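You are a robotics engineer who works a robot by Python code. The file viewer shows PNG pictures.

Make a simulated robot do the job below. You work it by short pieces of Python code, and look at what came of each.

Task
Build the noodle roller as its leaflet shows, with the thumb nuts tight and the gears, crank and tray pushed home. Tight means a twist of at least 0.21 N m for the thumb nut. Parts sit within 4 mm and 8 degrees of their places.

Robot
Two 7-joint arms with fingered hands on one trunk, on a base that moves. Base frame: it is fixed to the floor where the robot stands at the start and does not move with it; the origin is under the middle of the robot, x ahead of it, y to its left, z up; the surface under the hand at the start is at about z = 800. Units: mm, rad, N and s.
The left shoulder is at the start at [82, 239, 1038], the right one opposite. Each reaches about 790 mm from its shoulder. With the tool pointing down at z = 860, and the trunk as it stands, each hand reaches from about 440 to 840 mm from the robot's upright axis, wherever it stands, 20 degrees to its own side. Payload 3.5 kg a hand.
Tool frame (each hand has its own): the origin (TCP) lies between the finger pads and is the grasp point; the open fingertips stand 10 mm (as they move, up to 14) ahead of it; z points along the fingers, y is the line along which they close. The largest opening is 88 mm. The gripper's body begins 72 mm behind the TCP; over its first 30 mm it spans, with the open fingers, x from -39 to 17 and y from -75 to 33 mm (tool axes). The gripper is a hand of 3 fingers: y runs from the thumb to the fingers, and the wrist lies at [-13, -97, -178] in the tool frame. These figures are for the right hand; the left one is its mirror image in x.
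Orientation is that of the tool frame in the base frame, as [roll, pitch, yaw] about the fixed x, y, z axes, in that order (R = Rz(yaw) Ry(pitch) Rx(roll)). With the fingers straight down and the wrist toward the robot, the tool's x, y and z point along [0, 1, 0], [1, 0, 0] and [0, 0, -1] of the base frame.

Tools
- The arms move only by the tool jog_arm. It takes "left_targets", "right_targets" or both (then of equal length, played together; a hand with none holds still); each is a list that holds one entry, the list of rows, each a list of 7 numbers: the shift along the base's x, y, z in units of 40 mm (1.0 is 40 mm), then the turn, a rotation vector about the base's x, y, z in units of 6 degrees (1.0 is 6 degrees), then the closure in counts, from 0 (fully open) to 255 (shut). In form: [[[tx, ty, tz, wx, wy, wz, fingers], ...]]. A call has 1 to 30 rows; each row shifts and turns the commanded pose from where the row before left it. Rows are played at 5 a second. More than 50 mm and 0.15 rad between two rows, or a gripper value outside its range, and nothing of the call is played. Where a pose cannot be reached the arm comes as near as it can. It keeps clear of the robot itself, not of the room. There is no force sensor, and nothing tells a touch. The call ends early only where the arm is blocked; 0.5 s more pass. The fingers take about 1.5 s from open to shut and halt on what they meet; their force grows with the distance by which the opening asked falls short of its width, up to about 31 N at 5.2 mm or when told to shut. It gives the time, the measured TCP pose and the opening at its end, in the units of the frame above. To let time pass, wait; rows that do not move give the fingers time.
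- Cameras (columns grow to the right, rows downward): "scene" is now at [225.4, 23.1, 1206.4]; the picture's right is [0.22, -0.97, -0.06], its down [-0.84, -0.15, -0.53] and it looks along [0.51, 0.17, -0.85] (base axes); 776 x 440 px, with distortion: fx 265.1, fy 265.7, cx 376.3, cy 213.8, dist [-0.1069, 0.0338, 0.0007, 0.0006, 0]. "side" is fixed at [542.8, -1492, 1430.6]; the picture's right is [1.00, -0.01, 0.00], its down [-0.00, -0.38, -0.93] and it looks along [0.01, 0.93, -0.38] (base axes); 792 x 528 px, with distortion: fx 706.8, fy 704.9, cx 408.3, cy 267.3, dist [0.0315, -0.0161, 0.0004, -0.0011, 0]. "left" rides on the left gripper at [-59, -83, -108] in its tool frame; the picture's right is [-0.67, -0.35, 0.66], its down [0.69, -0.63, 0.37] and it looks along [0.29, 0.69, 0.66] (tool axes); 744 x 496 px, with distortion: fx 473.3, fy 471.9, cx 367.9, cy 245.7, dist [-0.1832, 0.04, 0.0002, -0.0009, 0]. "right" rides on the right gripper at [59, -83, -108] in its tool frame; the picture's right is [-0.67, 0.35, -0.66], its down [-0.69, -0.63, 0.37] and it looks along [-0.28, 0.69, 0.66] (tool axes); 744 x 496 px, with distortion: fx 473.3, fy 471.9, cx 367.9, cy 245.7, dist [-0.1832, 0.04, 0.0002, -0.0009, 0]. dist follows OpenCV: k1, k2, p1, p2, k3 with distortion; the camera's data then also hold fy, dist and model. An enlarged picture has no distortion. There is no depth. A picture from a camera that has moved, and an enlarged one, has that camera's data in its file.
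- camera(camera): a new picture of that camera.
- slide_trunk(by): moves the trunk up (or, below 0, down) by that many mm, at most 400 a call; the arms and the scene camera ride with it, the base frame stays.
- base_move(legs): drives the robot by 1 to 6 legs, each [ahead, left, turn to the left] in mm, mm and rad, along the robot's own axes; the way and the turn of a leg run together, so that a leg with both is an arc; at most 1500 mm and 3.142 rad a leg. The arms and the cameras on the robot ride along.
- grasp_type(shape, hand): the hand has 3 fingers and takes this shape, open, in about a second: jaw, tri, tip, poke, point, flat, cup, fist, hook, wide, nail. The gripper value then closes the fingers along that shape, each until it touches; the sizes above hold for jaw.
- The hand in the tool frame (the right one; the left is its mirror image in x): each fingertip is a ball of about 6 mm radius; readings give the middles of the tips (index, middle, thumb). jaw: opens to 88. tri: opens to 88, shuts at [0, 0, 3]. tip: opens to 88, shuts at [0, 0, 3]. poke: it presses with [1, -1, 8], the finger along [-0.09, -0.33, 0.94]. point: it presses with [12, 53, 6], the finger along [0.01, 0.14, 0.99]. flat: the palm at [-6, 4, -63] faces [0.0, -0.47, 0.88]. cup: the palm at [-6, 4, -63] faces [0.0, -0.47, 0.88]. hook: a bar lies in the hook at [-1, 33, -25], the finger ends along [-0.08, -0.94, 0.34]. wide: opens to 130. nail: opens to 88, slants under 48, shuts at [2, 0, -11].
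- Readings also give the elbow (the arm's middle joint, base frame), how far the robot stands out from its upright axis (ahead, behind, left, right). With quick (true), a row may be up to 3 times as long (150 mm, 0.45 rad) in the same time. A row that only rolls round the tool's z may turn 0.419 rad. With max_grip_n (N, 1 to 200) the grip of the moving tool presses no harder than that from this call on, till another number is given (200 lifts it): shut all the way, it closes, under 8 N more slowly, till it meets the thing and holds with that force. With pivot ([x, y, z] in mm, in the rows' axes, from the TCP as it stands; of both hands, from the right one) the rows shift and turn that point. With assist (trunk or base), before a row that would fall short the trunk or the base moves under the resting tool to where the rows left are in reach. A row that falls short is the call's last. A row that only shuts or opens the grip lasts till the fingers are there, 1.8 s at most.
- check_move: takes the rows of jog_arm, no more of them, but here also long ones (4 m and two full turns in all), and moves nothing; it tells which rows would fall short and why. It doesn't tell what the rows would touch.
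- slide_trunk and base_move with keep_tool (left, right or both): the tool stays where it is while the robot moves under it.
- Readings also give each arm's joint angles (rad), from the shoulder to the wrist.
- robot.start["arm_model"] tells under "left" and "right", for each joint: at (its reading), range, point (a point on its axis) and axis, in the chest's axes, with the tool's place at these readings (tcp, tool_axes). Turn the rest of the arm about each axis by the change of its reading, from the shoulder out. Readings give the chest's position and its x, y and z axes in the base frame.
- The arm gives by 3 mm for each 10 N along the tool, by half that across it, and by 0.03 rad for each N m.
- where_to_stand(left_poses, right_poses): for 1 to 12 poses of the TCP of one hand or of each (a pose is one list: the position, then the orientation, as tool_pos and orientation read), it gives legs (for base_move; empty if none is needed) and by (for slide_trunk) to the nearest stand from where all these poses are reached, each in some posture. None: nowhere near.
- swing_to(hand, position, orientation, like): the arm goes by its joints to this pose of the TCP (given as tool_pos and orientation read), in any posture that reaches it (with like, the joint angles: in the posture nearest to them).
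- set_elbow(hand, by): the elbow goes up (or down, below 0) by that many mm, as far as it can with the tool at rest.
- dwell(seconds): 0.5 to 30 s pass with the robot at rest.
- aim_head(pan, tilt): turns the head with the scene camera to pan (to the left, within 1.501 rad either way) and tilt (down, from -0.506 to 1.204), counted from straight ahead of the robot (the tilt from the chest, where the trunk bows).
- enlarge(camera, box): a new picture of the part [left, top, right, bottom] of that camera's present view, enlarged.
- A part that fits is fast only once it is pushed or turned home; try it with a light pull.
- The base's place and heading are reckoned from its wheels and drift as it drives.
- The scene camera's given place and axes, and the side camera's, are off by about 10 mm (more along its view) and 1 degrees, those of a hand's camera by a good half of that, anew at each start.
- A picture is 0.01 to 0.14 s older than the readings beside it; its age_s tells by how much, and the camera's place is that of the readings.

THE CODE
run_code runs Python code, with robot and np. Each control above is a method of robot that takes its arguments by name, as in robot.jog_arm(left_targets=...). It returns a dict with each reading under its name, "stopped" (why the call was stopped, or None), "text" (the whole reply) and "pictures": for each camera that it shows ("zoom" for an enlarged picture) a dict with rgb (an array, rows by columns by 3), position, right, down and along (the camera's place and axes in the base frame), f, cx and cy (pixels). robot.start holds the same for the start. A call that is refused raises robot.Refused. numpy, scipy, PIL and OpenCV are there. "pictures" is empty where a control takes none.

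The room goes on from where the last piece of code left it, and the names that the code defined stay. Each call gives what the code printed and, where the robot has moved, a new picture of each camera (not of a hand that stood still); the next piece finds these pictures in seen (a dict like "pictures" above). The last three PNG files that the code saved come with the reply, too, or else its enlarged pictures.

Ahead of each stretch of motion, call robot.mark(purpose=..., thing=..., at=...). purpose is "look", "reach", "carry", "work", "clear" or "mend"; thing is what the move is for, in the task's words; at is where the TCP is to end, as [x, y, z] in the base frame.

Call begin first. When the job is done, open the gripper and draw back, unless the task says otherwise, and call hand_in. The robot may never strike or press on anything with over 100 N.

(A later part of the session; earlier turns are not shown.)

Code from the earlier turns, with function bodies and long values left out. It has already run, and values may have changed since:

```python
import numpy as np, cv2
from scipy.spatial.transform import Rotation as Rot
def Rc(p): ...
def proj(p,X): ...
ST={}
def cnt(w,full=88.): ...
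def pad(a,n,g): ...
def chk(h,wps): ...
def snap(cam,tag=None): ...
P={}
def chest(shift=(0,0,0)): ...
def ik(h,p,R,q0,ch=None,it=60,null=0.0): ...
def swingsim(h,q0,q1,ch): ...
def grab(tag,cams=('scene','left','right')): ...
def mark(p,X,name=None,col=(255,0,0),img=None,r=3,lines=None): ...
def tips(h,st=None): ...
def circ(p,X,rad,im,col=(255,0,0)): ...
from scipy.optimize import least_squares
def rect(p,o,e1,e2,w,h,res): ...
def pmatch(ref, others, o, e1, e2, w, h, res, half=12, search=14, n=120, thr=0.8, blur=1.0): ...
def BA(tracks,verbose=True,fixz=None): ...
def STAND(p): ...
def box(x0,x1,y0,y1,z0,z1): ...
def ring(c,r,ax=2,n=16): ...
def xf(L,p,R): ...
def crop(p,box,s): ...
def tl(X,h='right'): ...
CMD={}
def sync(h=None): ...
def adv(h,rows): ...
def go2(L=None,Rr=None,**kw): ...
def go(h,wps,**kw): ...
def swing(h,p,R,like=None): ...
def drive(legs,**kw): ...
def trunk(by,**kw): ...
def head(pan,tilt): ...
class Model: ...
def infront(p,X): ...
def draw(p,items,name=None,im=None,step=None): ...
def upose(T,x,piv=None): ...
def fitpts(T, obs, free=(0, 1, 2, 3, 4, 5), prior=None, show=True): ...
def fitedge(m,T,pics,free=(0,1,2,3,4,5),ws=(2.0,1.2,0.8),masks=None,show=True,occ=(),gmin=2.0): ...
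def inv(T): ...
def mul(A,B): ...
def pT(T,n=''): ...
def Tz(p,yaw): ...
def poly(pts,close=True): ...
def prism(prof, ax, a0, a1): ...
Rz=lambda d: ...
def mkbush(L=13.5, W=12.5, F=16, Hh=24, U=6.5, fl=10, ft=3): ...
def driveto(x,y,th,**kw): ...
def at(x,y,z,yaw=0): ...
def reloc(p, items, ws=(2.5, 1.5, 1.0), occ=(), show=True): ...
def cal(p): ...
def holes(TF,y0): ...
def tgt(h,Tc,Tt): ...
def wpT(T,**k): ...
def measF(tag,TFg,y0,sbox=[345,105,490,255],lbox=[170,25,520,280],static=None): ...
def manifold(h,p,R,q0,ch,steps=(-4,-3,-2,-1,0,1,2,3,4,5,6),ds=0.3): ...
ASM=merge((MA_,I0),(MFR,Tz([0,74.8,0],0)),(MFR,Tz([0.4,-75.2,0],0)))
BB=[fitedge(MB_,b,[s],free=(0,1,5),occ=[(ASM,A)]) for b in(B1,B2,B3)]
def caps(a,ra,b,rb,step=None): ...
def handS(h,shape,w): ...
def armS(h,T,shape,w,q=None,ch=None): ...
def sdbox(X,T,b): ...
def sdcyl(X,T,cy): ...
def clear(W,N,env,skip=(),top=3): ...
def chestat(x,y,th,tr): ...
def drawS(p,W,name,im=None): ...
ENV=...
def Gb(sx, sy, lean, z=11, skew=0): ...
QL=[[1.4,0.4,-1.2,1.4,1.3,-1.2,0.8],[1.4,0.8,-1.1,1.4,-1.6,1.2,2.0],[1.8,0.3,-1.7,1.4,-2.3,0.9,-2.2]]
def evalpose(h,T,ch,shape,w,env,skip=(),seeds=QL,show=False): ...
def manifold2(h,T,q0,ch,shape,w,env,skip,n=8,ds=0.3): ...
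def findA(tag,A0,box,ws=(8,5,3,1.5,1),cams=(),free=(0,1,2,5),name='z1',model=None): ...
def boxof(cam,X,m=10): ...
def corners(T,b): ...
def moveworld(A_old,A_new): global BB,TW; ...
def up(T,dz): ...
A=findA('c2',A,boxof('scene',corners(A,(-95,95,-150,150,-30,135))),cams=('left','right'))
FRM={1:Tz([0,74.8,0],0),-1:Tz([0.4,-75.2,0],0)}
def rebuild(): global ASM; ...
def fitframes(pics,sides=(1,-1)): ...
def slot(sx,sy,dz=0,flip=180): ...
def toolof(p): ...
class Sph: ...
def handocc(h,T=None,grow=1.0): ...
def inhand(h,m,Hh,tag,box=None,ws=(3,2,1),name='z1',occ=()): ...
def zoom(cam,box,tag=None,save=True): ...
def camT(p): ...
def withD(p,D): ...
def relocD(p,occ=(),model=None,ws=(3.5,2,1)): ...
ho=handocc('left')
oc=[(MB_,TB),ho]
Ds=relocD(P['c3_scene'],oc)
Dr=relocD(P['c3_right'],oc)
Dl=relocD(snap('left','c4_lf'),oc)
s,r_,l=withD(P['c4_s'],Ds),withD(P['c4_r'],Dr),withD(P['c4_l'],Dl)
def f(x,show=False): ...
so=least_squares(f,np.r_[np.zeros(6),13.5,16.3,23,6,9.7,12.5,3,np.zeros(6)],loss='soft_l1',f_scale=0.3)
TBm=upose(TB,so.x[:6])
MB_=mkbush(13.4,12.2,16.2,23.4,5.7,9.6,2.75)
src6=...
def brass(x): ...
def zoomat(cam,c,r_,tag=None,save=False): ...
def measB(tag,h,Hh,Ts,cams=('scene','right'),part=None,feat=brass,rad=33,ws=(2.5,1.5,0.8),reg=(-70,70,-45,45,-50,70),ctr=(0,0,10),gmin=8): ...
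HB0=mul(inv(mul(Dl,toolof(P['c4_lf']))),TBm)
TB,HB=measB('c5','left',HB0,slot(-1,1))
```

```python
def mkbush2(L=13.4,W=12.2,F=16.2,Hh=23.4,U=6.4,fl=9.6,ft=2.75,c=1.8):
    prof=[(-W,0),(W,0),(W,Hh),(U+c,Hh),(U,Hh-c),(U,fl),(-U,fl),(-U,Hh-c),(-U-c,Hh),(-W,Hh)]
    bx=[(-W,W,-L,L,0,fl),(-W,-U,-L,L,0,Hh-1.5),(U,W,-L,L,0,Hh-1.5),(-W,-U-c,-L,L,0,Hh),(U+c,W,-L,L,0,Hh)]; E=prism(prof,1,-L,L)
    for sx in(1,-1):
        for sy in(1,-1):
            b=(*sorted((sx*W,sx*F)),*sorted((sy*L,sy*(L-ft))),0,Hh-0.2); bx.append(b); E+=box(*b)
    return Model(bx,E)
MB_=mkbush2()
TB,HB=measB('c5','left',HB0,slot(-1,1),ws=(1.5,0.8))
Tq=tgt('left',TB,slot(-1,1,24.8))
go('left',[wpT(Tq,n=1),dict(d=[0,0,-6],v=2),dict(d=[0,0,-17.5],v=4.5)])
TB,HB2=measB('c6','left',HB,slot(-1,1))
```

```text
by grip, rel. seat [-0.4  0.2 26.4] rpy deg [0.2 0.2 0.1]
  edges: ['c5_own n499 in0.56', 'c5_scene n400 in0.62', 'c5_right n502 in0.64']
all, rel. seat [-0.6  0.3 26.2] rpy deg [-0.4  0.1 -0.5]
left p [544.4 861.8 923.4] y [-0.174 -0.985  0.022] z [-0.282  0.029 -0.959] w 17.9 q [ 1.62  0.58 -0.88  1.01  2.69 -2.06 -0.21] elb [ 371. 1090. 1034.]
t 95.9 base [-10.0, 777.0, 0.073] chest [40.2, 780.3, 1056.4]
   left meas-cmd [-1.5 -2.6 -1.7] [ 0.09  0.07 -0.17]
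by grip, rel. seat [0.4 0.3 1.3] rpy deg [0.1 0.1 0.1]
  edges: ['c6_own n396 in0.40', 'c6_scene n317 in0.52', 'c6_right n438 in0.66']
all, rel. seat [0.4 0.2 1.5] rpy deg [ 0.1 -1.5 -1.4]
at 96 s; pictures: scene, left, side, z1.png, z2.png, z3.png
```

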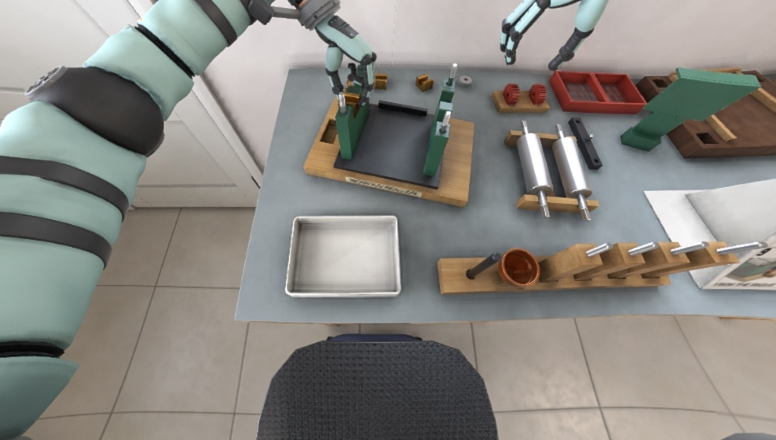

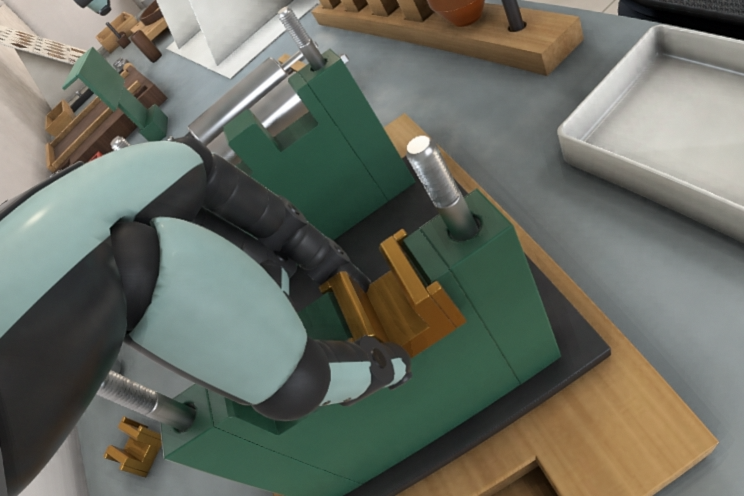

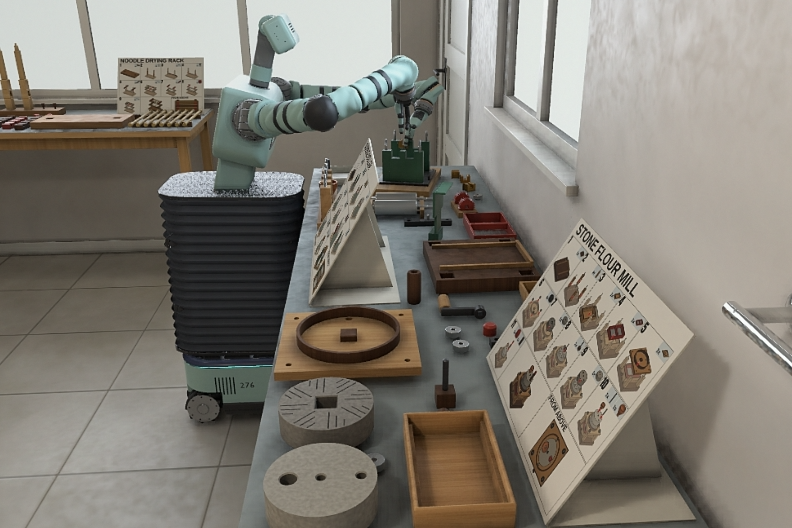

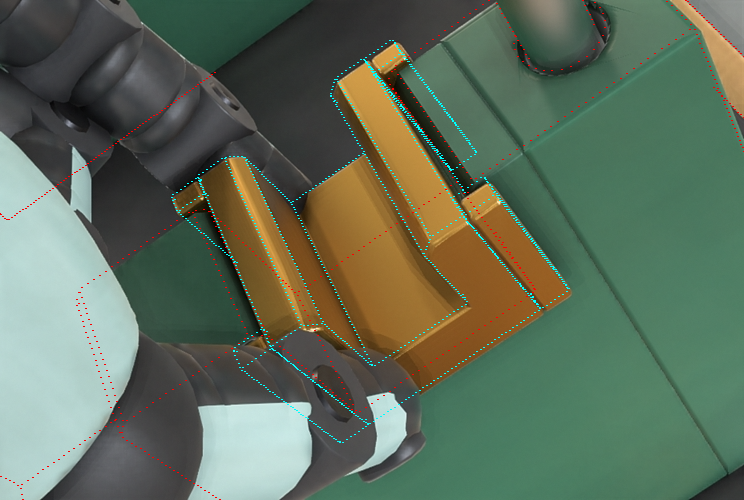

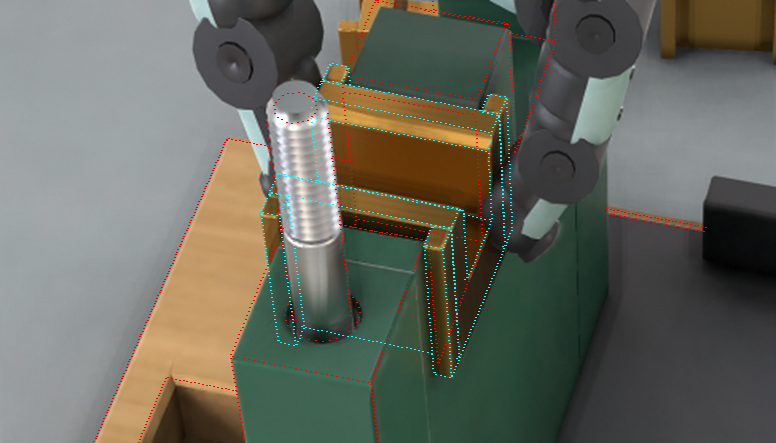

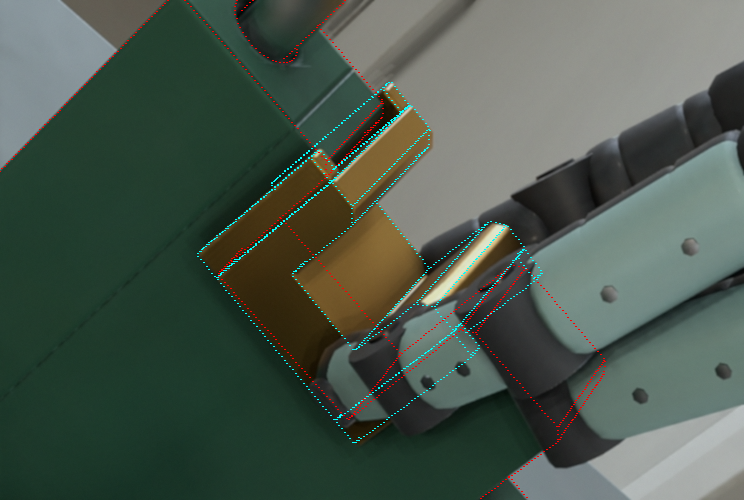

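```python
def pathchk(h,wps,shape,w,env,skip=(),held=None,q0=None,T0=None,ch=None,null=0.05,verbose=True):
    ch=ch or chest(); q=np.array(ST[h+'_joint angles'] if q0 is None else q0); p0,R0=T0 or CMD[h]; out=[]
    for k,wp in enumerate(wps):
        p1=p0+np.array(wp['d'],float) if 'd' in wp else np.array(wp.get('p',p0),float); R1=wp.get('R',R0); rv=Rot.from_matrix(R1@R0.T).as_rotvec()
        if 'g' in wp and wp['g']<250: w=88*(1-wp['g']/255)
        n=int(max(1,np.linalg.norm(p1-p0)/12,np.linalg.norm(rv)/0.08)); best=(1e3,); mm=9; ee=0; hb=(1e3,)
        for i in range(1,n+1):
            T=(p0+(p1-p0)*i/n,Rot.from_rotvec(rv*i/n).as_matrix()@R0); q,e,m,el=ik(h,T[0],T[1],q,ch,it=15,null=null); mm=min(mm,m); ee=max(ee,e)
            W,N=armS(h,T,shape,w,q,ch); best=min(best,clear(W,N,env,skip,1)[0])
            if held is not None:
                Tp=mul(T,held[1]); Wp=np.c_[held[0][:,:3]@Tp[1].T+Tp[0],held[0][:,3]]; hb=min(hb,clear(Wp,np.array(['part']*len(Wp)),env,(),1)[0])
        if verbose: print('  wp',k,p1.round(),best,hb if held is not None else '','m %.2f e %.0f'%(mm,ee),q.round(2),el.round())
        p0,R0=p1,R1
    return q,(p0,R0)
def ptsof(m,step=4):
    X=np.vstack([a+np.linspace(0,1,int(np.linalg.norm(b-a)/step)+2)[:,None]*(b-a) for a,b in m.edges]); return np.c_[X,np.zeros(len(X))]
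ENV['B1']=(MB_,BB[0]); ENV['B2']=(MB_,BB[1]); ENV['B3']=(MB_,BB[2])
G1=mul(BB[0],Gb(-1,1,23,z=11.5)); pT(G1)
p0,R0=CMD['left']
wp=[dict(d=[0,0,-0.8]),dict(g=cnt(40),gnow=True),dict(d=[0,0,30],v=15),dict(p=p0+[15,60,40],R=Rz(20)@R0,v=30),dict(p=G1[0]+[-60,50,130],R=Rz(-35)@G1[1],v=35,w=0.14),dict(p=G1[0]+[0,12,55],R=G1[1],v=30,w=0.14),dict(p=G1[0]+[0,0,32],v=20),dict(p=G1[0])]
pathchk('left',wp,'tip',40,{k:v for k,v in ENV.items() if k!='B1'},[('table',['itip','ttip'])]); r=chk('left',wp)
```

```text
[708.7 897.8 814.6] rpy deg [180.   23.   89.9]
  wp 0 [546. 864. 924.] (7.3, 'asm', 'itip')  m 0.17 e 0 [ 1.63  0.57 -0.86  0.96  2.69 -2.09 -0.22] [ 375. 1085. 1035.]
  wp 1 [546. 864. 924.] (7.3, 'asm', 'itip')  m 0.18 e 0 [ 1.62  0.56 -0.85  0.96  2.68 -2.1  -0.21] [ 375. 1085. 1034.]
  wp 2 [546. 864. 954.] (8.0, 'asm', 'itip')  m 0.12 e 0 [ 1.67  0.57 -0.83  0.94  2.74 -2.16 -0.15] [ 377. 1082. 1050.]
  wp 3 [561. 924. 965.] (15.2, 'asm', 'itip')  m 0.16 e 0 [ 1.56  0.76 -0.72  1.12  2.58 -1.99  0.01] [ 355. 1145. 1039.]
  wp 4 [649. 948. 945.] (37.9, 'asm', 'itip')  m 0.34 e 0 [ 1.5   0.76 -0.67  1.03  2.1  -1.55  0.38] [ 351. 1149. 1025.]
  wp 5 [709. 910. 870.] (37.0, 'asm', 'cam')  m 0.84 e 0 [ 1.46  0.65 -0.85  1.09  1.45 -1.15  1.03] [ 358. 1122.  996.]
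  wp 6 [709. 898. 847.] (16.3, 'asm', 'cam')  m 1.01 e 0 [ 1.44  0.61 -0.87  1.06  1.4  -1.1   1.03] [ 358. 1113.  985.]
  wp 7 [709. 898. 815.] (9.9, 'asm', 'cam')  m 0.98 e 0 [ 1.4   0.58 -0.87  1.03  1.36 -1.03  0.99] [ 355. 1108.  970.]
left 10 rows: every row is in reach
left fingertips at the last pose, as now bent (base frame): [[725.0, 897.0, 811.0], [706.0, 923.0, 856.0], [692.0, 897.0, 812.0]]
at 96 s; pictures: scene, side
```

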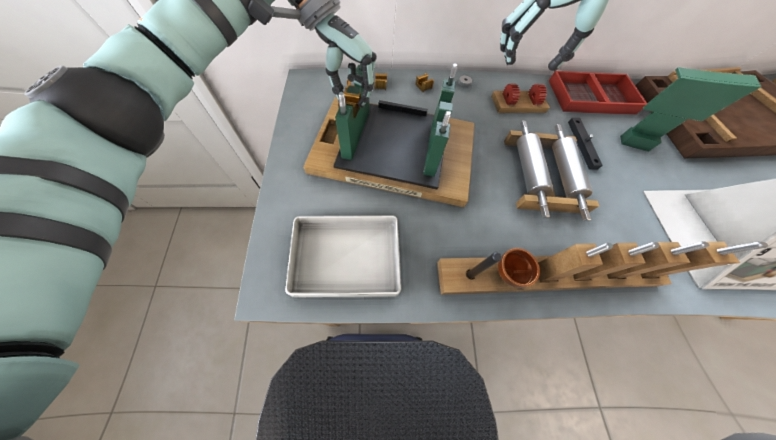

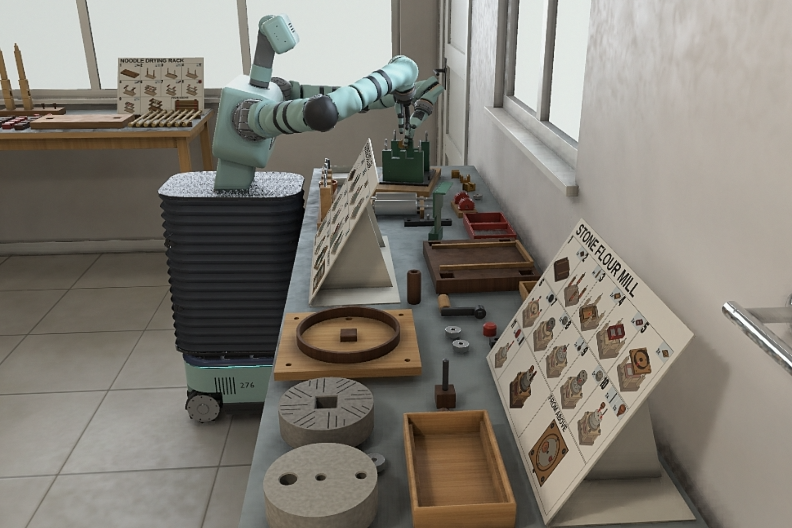

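```python
robot.mark(purpose='clear',thing='first bushing',at=[546,864,954])
go('left',wp[:3])
robot.mark(purpose='reach',thing='second bushing',at=[float(x) for x in G1[0]])
go('left',wp[3:7])
def findB(h,Bg,tag,cams=(),part=None,feat=brass,rad=36,ws=(5,3,1.5,0.8),free=(0,1,2,5),ctr=(0,0,10),gmin=8,prior=(8,8,2,.08,.08,.1)):
    part=part or MB_; c=Bg[0]+Bg[1]@np.array(ctr); pics=[zoomat(h,c,rad,tag+'_own')]+[zoomat(cam,c,rad,tag+'_'+cam) for cam in cams]; ho=handocc(h,toolof(pics[0]))
    T=fitedge(part,Bg,pics,free=free,ws=ws,occ=[ho,(ASM,A)],feat=feat,gmin=gmin,prior=prior); pT(T,'part')
    Tq=toolof(pics[0]); tp=np.array(ST[h+'_fingertips'])@Tq[1].T+Tq[0]; print('   tips in part',((tp-T[0])@T[1]).round(1).tolist())
    for i,q in enumerate(pics): circ(cal(q),tp[[0,2]],6,draw(q,[(part,T)])).save('z%d.png'%(i+1))
    return T,Tq
B,Tq=findB('left',BB[0],'c7')
```

```text
left p [544.1 860.5 952.6] y [-0.176 -0.984  0.022] z [-0.282  0.029 -0.959] w 40.1 q [ 1.68  0.59 -0.88  0.99  2.75 -2.11 -0.16] elb [ 373. 1086. 1054.]
t 98.6 base [-10.0, 777.0, 0.073] chest [40.0, 780.2, 1056.4]
   left meas-cmd [-1.8 -3.9 -1.7] [ 0.09  0.07 -0.28]
left p [706.4 895.6 843.6] y [ 1.    -0.003 -0.001] z [-0.003 -0.394 -0.919] w 40.1 q [ 1.55  0.7  -1.16  1.11  1.52 -0.93  1.09] elb [ 358. 1123. 1021.]
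t 102.3 base [-10.0, 777.0, 0.073] chest [40.7, 779.7, 1056.7]
   left meas-cmd [-2.3 -2.2 -3. ] [-0.2   0.08 -0.14]
  edges: ['c7_own n466 in0.87']
part [709.1 886.2 801.5] rpy deg [  0.    0.  -89.9]
   tips in part [[-7.9, 22.3, 39.2], [-30.7, -6.4, 76.8], [-9.1, -29.7, 39.0]]
at 102 s; pictures: scene, left, side, z1.png
```

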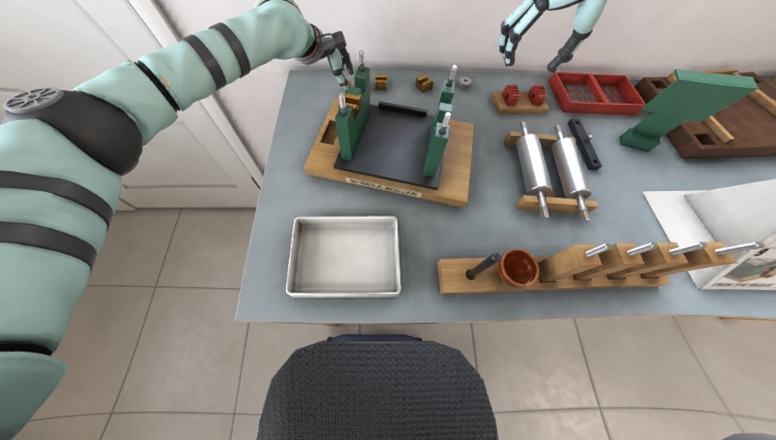

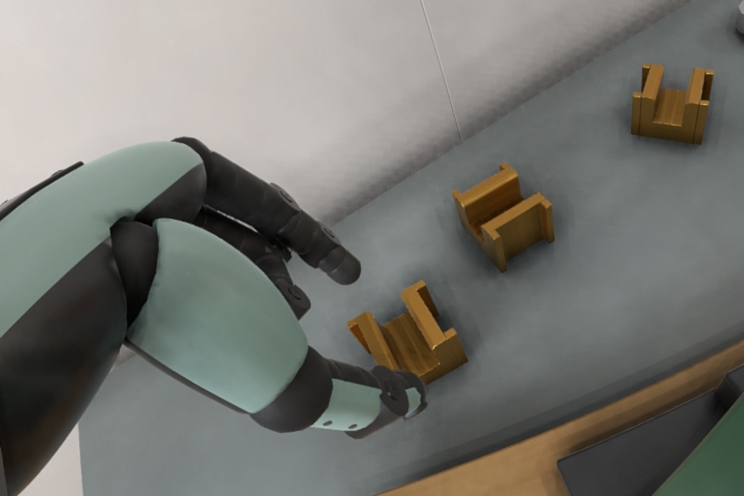

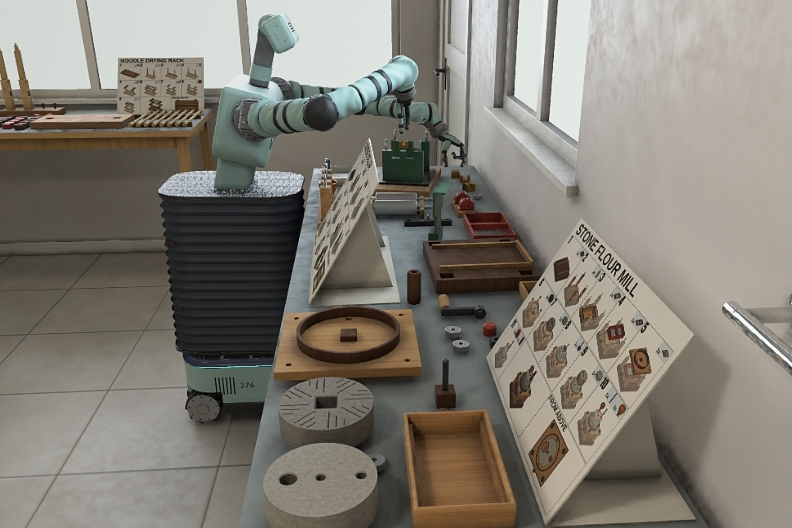

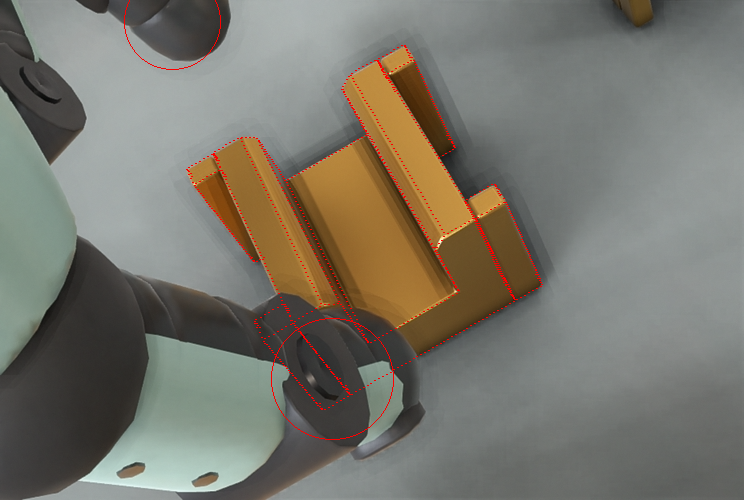

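```python
a=snap('left','c7_full')
for i in(1,2): BB[i]=fitedge(MB_,BB[i],[a],free=(0,1,5),ws=(5,3,1.5),feat=brass,gmin=8,show=False); pT(BB[i])
def pinch(h,B,Tq,target,force,v=12,pre=8):
    tp=np.array(ST[h+'_fingertips'])[[0,2]].mean(0)@Tq[1].T+Tq[0]; d=B[0]+B[1]@np.array(target,float)-tp; print('d',d.round(1))
    go(h,[dict(d=[d[0],d[1],-pre],n=1),dict(d=[0,0,d[2]+pre],v=v),dict(g=255,gnow=True)],max_grip_n=force); print(ST[h+'_fingertips'])
pinch('left',B,Tq,(-10.5,0,11.2),28)
HB=inhand('left',MB_,mul(inv(toolof(snap('left'))),B),'c8_b',[280,220,480,440],ws=(2,1),name=None)
ft=np.array(ST['left_fingertips'])
if 30<ft[0,1]-ft[2,1]<38:
    robot.mark(purpose='carry',thing='second bushing',at=[float(x) for x in slot(-1,-1,12)[0]])
    R1=CMD['left'][1]
    go('left',[dict(d=[0,2,20],v=10),dict(d=[-5,25,50],v=28),dict(p=[650,950,1000],R=Rz(-40)@R1,v=35,w=0.14)])
    HB=inhand('left',MB_,HB,'c9_b',[280,220,480,440],ws=(3,2,1))
```

```text
[739.1 825.8 801. ] rpy deg [0.  0.  0.3]
 [746.  723.4 801. ] rpy deg [   0.     0.  -145.4]
d [  3.7   2.  -27.9]
left p [710.1 896.6 816.6] y [ 1.    -0.003 -0.001] z [-0.003 -0.394 -0.919] w 19.0 q [ 1.51  0.66 -1.16  1.05  1.5  -0.88  1.03] elb [ 359. 1118. 1002.]
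t 104.8 base [-10.0, 777.0, 0.073] chest [40.7, 779.8, 1056.7]
   left meas-cmd [-2.3 -3.2 -2.1] [-0.2   0.08 -0.14]
[[0.6, 16.1, 2.9], [7.2, -2.7, -44.0], [0.7, -17.4, 1.8]]
  edges: ['c8_b n637 in0.74']
t=104.8 in hand [-4.3 -1.5 17.9] rpy deg [-179.8  -22.9 -178.7]
   world [707.6 886.2 800.8] rpy deg [  0.7  -0.2 -91.4]
   tips in part [[-10.8, 17.6, 11.7], [-34.7, -1.2, 52.6], [-10.6, -15.9, 13.1]]
left p [647.7 947.8 997.9] y [ 0.763 -0.646  0.009] z [-0.249 -0.307 -0.919] w 18.6 q [ 1.69  0.81 -0.86  0.93  2.35 -1.6   0.3 ] elb [ 355. 1148. 1079.]
t 107.5 base [-10.0, 777.0, 0.073] chest [39.6, 779.2, 1056.4]
   left meas-cmd [-2.3 -2.2 -2.1] [-0.53 -0.22 -0.23]
  edges: ['c9_b n616 in0.75']
t=107.5 in hand [-2.2 -1.2 18.4] rpy deg [ 179.8  -30.  -179.7]
   world [641.5 942.7 982.7] rpy deg [   0.4    6.9 -130.2]
   tips in part [[-10.2, 17.3, 12.1], [-41.4, -0.7, 53.4], [-9.9, -15.9, 13.3]]
at 107 s; pictures: scene, left, side, z1.png
```

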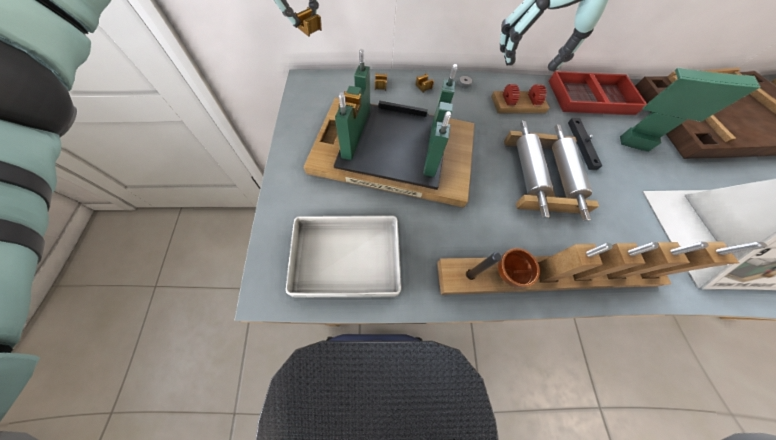

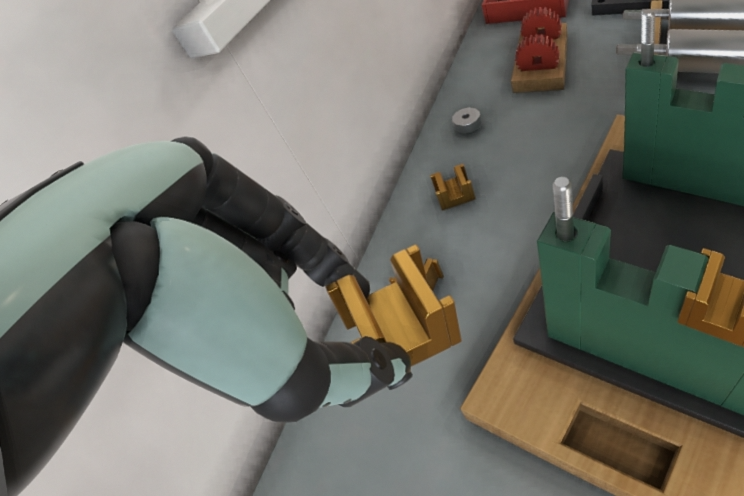

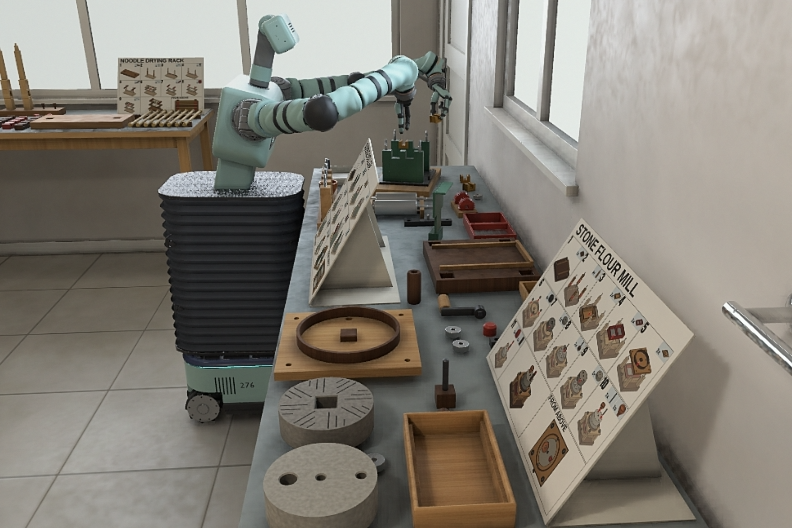

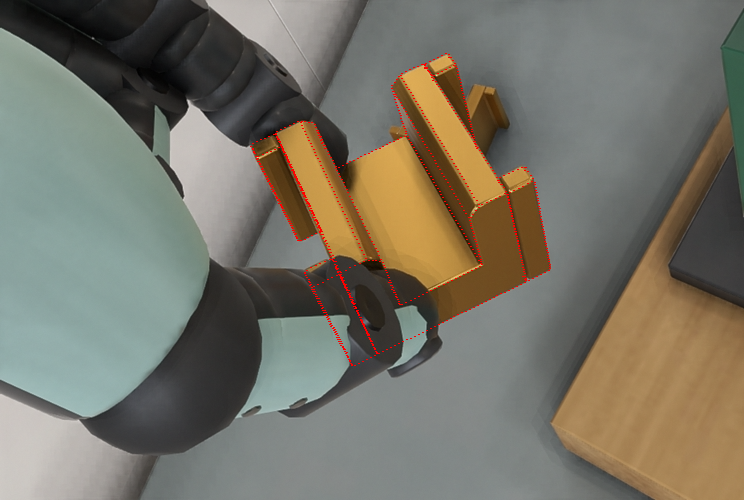

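```python
EXTRA=[(MB_,mul(FRM[1],Tz([-22.75,0,76.6],0)))]; rebuild(); ENV.pop('B1'); ENV['B2']=(MB_,BB[1]); ENV['B3']=(MB_,BB[2])
Tg=mul(slot(-1,-1,0),inv(HB)); G2=mul(BB[1],Gb(1,-1,-35)); P2=mul(slot(1,1,0,0),Gb(1,-1,-28))
for y,tr in[(740,16),(710,16),(680,16),(650,16),(710,-10),(680,40)]:
    ch=chestat(-10+(777-y)*0.078,y,0.076,tr); o=[]
    for T,dz in((Tg,0),(Tg,40),(G2,0),(G2,30),(P2,0)):
        q,e,m,el=ik('left',T[0]+[0,0,dz],T[1],[1.7,.3,-.7,.8,2.4,-2.2,0] if T is Tg else QL[0],ch,it=40,null=0.25); o.append('q4 %.2f q5 %5.2f'%(q[3],q[4]) if e<1 else '   x%4.0f       '%e)
    print(y,tr,' | '.join(o))
W,N=armS('left',Tg,'tip',24); print(clear(W,N,ENV,[('asm',['itip','ttip'])]))
# find the controller's stretch limit
for d in(10,20,30,40,50): 
    r=robot.check_move(left_targets=[[[d/40,0,0,0,0,0,255]]]); q,e,m,el=ik('left',CMD['left'][0]+[d,0,0],CMD['left'][1],ST['left_joint angles']); print(d,round(q[3],2),r['text'][:70])
```

```text
740 16 q4 0.59 q5  2.49 | q4 0.56 q5  2.59 | q4 0.54 q5  1.72 | q4 0.61 q5  1.72 | q4 1.62 q5  1.99
710 16 q4 0.74 q5  2.63 | q4 0.72 q5  2.73 | q4 0.61 q5  1.74 | q4 0.68 q5  1.75 | q4 1.63 q5  2.05
680 16 q4 0.85 q5  2.72 | q4 0.83 q5  2.83 | q4 0.66 q5  1.77 | q4 0.72 q5  1.77 | q4 1.63 q5  2.10
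650 16 q4 0.93 q5  2.80 |    x  11        | q4 0.68 q5  1.79 | q4 0.73 q5  1.80 | q4 1.62 q5  2.16
710 -10 q4 0.84 q5  2.72 | q4 0.80 q5  2.82 | q4 0.80 q5  1.74 | q4 0.83 q5  1.75 | q4 1.67 q5  2.09
680 40 q4 0.74 q5  2.64 | q4 0.74 q5  2.75 | q4 0.34 q5  1.76 | q4 0.50 q5  1.76 | q4 1.58 q5  2.07
[(5.6, 'asm', 'middle'), (115.2, 'table', 'itip'), (123.7, 'sill', 'wrist')]
10 0.75 every row is in reach
left fingertips at the last pose, as now bent (b
20 0.61 every row is in reach
left fingertips at the last pose, as now bent (b
30 0.4 every row is in reach
left fingertips at the last pose, as now bent (b
40 0.35 left hand would fall short: row 1 (row 1: the arm is stretched; short 
50 0.35 left hand would fall short: row 1 (row 1: the arm is stretched; short
at 107 s; pictures: scene, side
```

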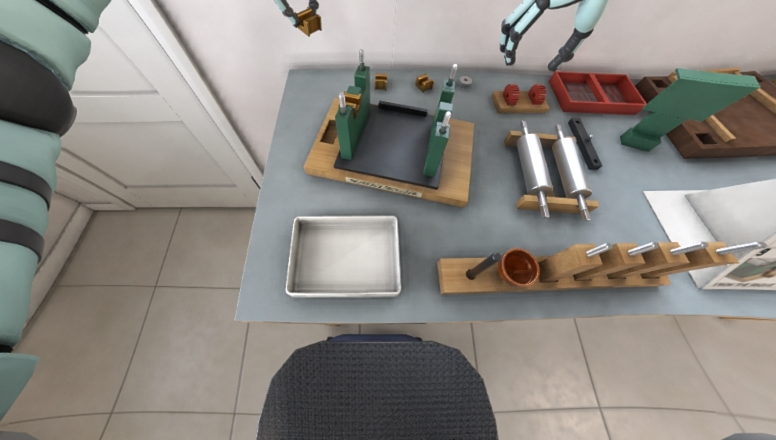

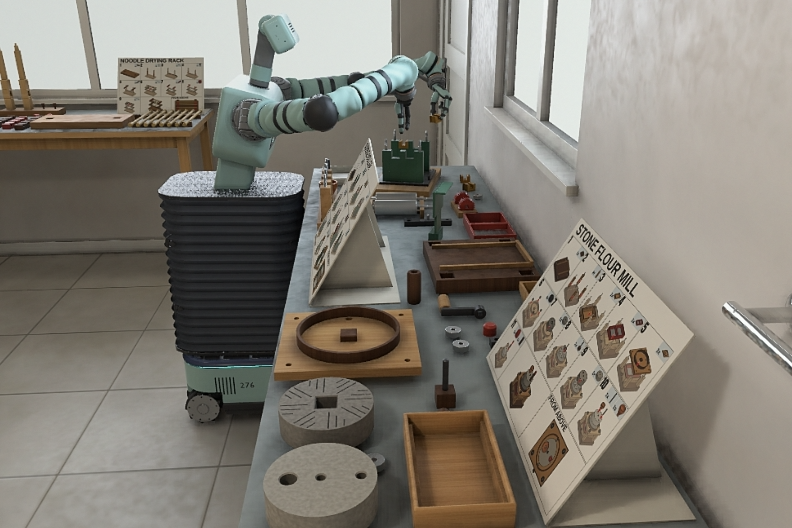

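```python
r=driveto(-7,728,0.076)
A_old=A; A=findA('c10',A,boxof('scene',corners(A,(-95,95,-150,150,-30,135))),cams=('left','right'),name=None); moveworld(A_old,A)
Tg=mul(slot(-1,-1,24.4+7),inv(HB)); PB=ptsof(MB_)
wp=[dict(p=Tg[0]+[25,70,42],R=Rz(22)@Tg[1],v=35,w=0.14),dict(p=Tg[0]+[2,10,10],R=Tg[1],v=28),dict(p=Tg[0],v=14)]
pathchk('left',wp,'tip',22,ENV,held=(PB,HB)); r=chk('left',wp+[dict(d=[0,0,-32])])
```

```text
left p [651.  898.9 997.8] y [ 0.765 -0.644  0.001] z [-0.251 -0.301 -0.92 ] w 18.6 q [ 1.7   0.8  -0.86  0.92  2.35 -1.61  0.3 ] elb [ 356. 1093. 1076.]
right p [ 537.8  570.7 1021.9] y [0.12  0.993 0.001] z [-0.008  0.002 -1.   ] w 42.8 q [ 1.66  1.33 -0.96  1.66 -1.48  1.58  2.06] elb [ 327.  293. 1117.]
t 109.0 base [-8.6, 728.3, 0.078] chest [43.8, 729.8, 1056.7]
  edges: ['c10_s n936 in0.68', 'c10_left n502 in0.54', 'c10_right n908 in0.79']
A [544.  788.6 832. ] rpy deg [ 0.  0. -9.]
  wp 0 [546. 785. 997.] (26.3, 'asm', 'itip') (15.1, 'asm', 'part') m 0.22 e 0 [ 1.66  0.55 -0.69  0.99  2.64 -2.06  0.33] [ 381. 1030. 1048.]
  wp 1 [523. 725. 965.] (24.6, 'asm', 'itip') (11.9, 'asm', 'part') m 0.09 e 0 [ 1.76  0.26 -0.7   0.65  2.77 -2.38  0.17] [ 387.  937. 1053.]
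  wp 2 [521. 715. 955.] (15.9, 'asm', 'ttip') (8.0, 'asm', 'part') m 0.15 e 0 [ 1.74  0.23 -0.68  0.65  2.72 -2.35  0.15] [ 385.  930. 1046.]
left 5 rows: every row is in reach
left fingertips at the last pose, as now bent (base frame): [[518.0, 699.0, 921.0], [552.0, 713.0, 962.0], [523.0, 732.0, 921.0]]
at 109 s; pictures: scene, right, left, side, 302_zoom.png
```

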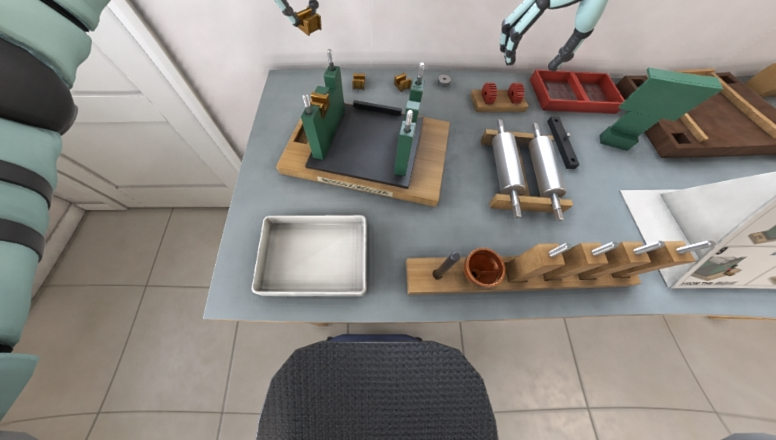

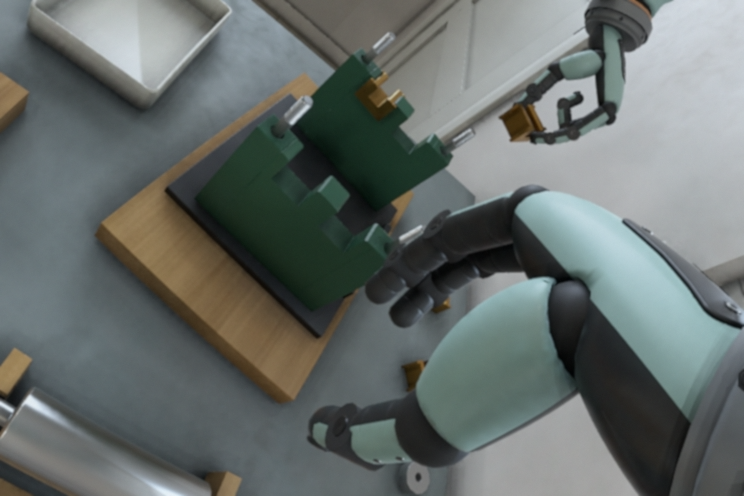

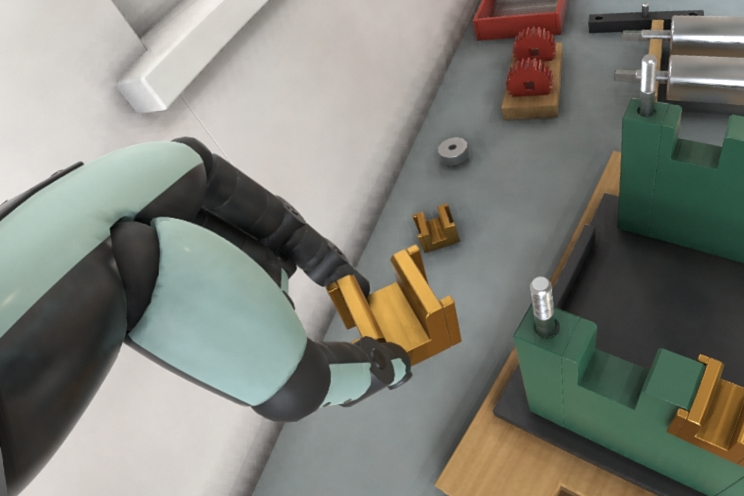

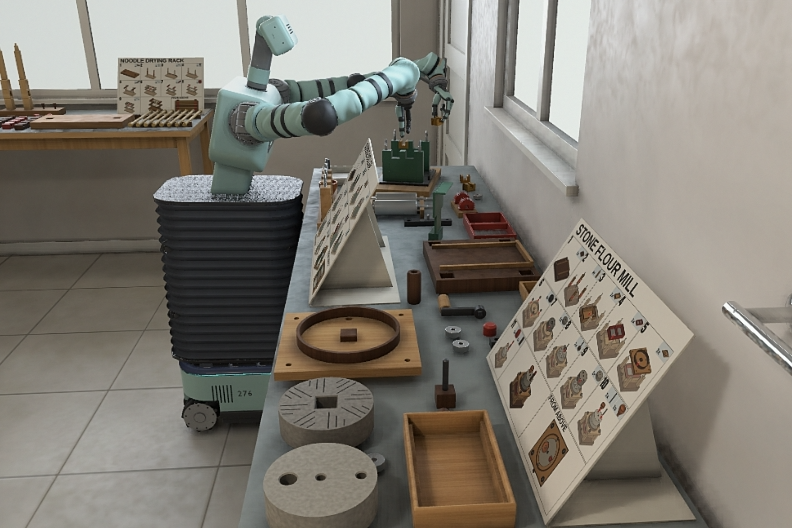

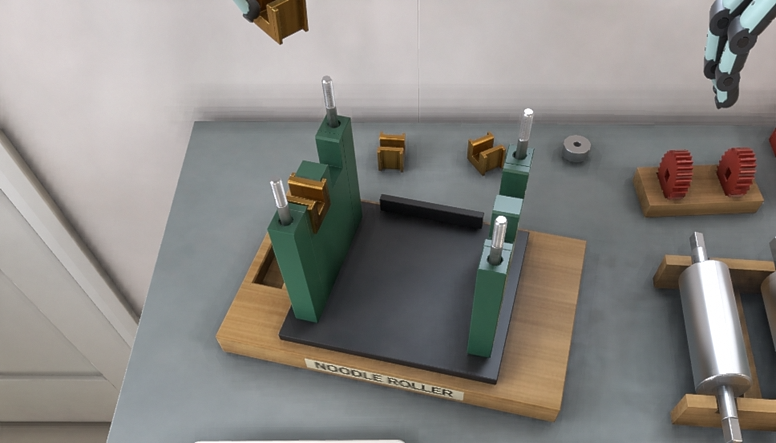

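```python
go('left',wp)
TB,HB=measB('c11','left',HB,slot(-1,-1),ws=(3,2,1,0.8))
```

```text
left p [519.9 714.4 955. ] y [-0.142 -0.99   0.001] z [-0.497  0.071 -0.865] w 18.6 q [ 1.75  0.26 -0.76  0.69  2.76 -2.29  0.13] elb [ 384.  939. 1050.]
t 111.9 base [-8.6, 728.5, 0.078] chest [44.9, 729.4, 1055.2]
   left meas-cmd [-1.  -0.6  0.1] [0.06 0.17 0.1 ]
by grip, rel. seat [-0.4 -0.4 30.8] rpy deg [-0.3  0.2  0.1]
  edges: ['c11_own n494 in0.50', 'c11_scene n456 in0.72', 'c11_right n619 in0.65']
all, rel. seat [-0.7  0.4 29.9] rpy deg [-0.6  1.2 -0.1]
at 112 s; pictures: scene, left, side, z1.png, z2.png, z3.png
```

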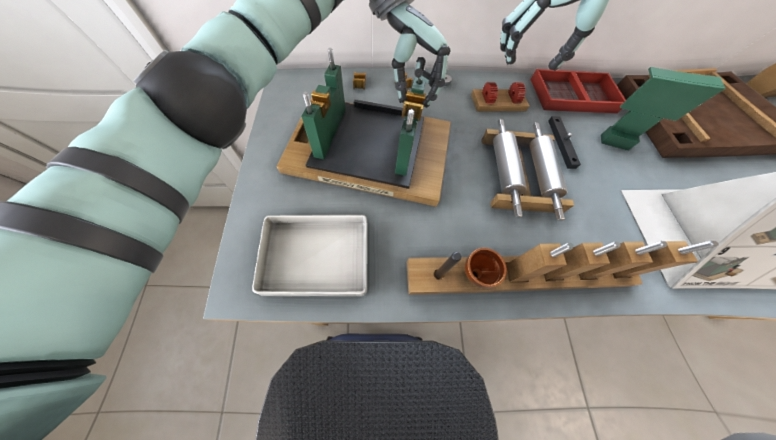

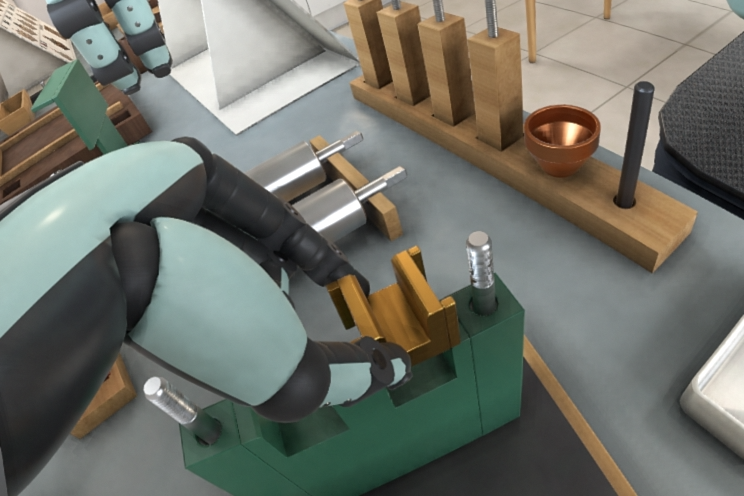

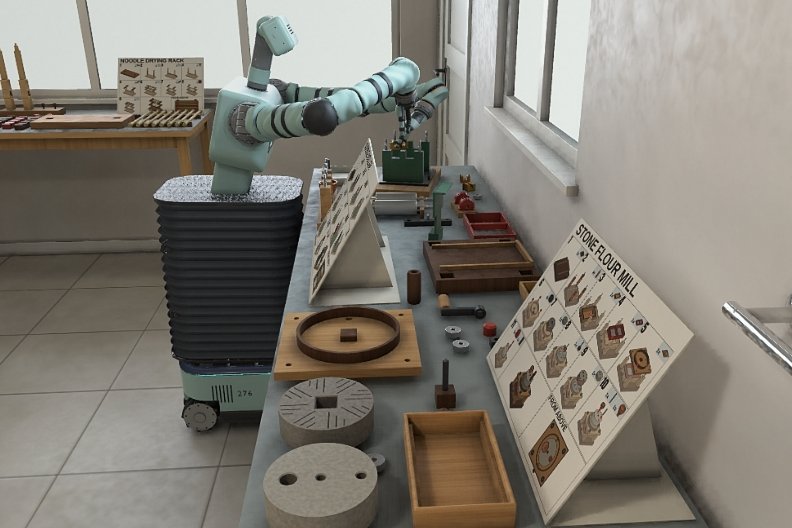

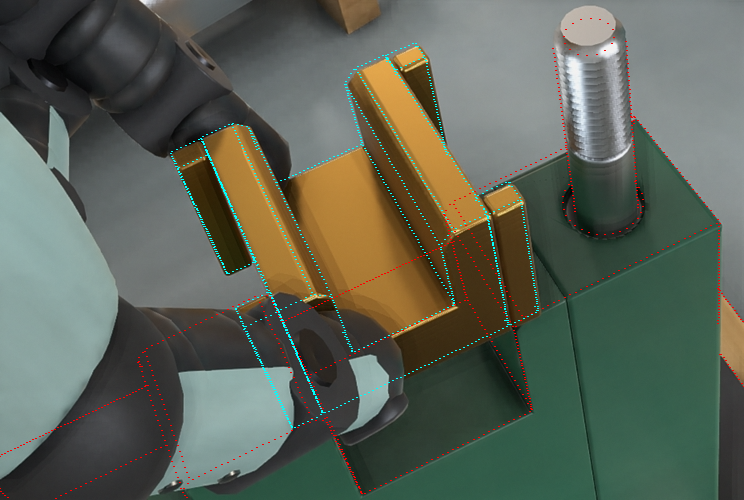

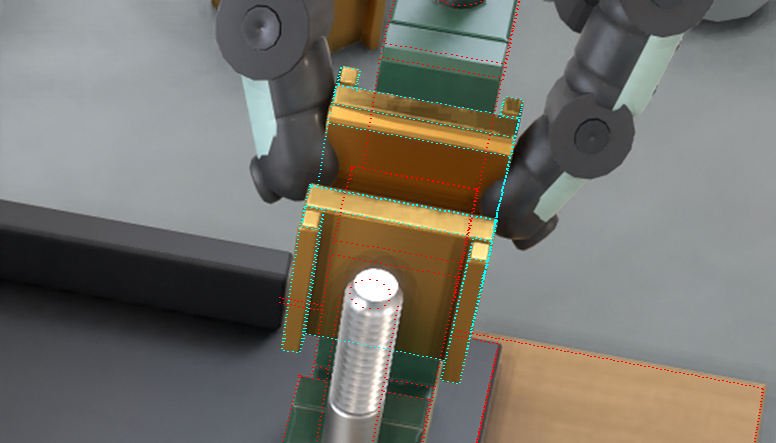

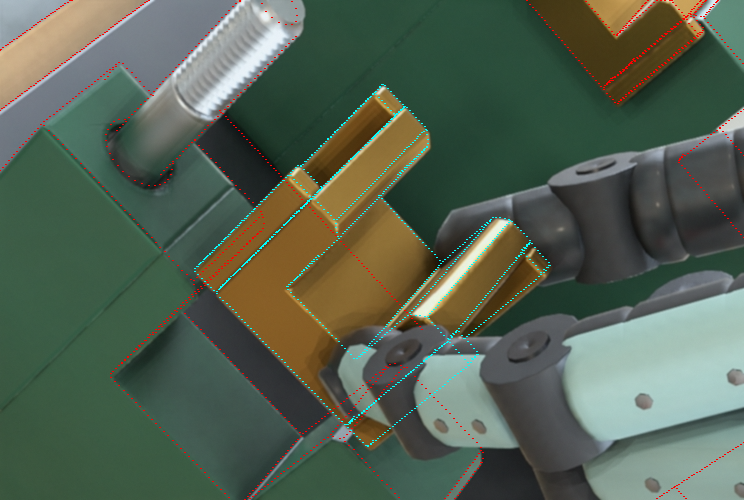

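```python
def insertB(h,TB,sx,sy,tag,flip=180,cams=('scene','right')):
    Tq=tgt(h,TB,slot(sx,sy,25.6,flip))
    go(h,[wpT(Tq,v=3),dict(d=[0,0,-6],v=2),dict(d=[0,0,-19],v=4.8)])
    return measB(tag,h,HB,slot(sx,sy,0,flip),cams=cams)
TB,HB2=insertB('left',TB,-1,-1,'c12')
```

```text
left p [520.6 715.1 924.7] y [-0.143 -0.99   0.012] z [-0.513  0.063 -0.856] w 18.6 q [ 1.71  0.24 -0.75  0.66  2.72 -2.27  0.07] elb [ 382.  938. 1031.]
t 114.0 base [-8.6, 728.5, 0.078] chest [44.7, 729.3, 1055.2]
   left meas-cmd [-0.1 -0.5 -0.6] [-0.05 -0.07 -0.03]
by grip, rel. seat [-0.8 -0.3  1.3] rpy deg [ 0.   0.3 -0. ]
  edges: ['c12_own n391 in0.42', 'c12_scene n523 in0.73', 'c12_right n504 in0.60']
all, rel. seat [-0.5 -0.4  1.4] rpy deg [-0.3 -0.3  0.3]
at 114 s; pictures: scene, left, side, z1.png, z2.png, z3.png
```

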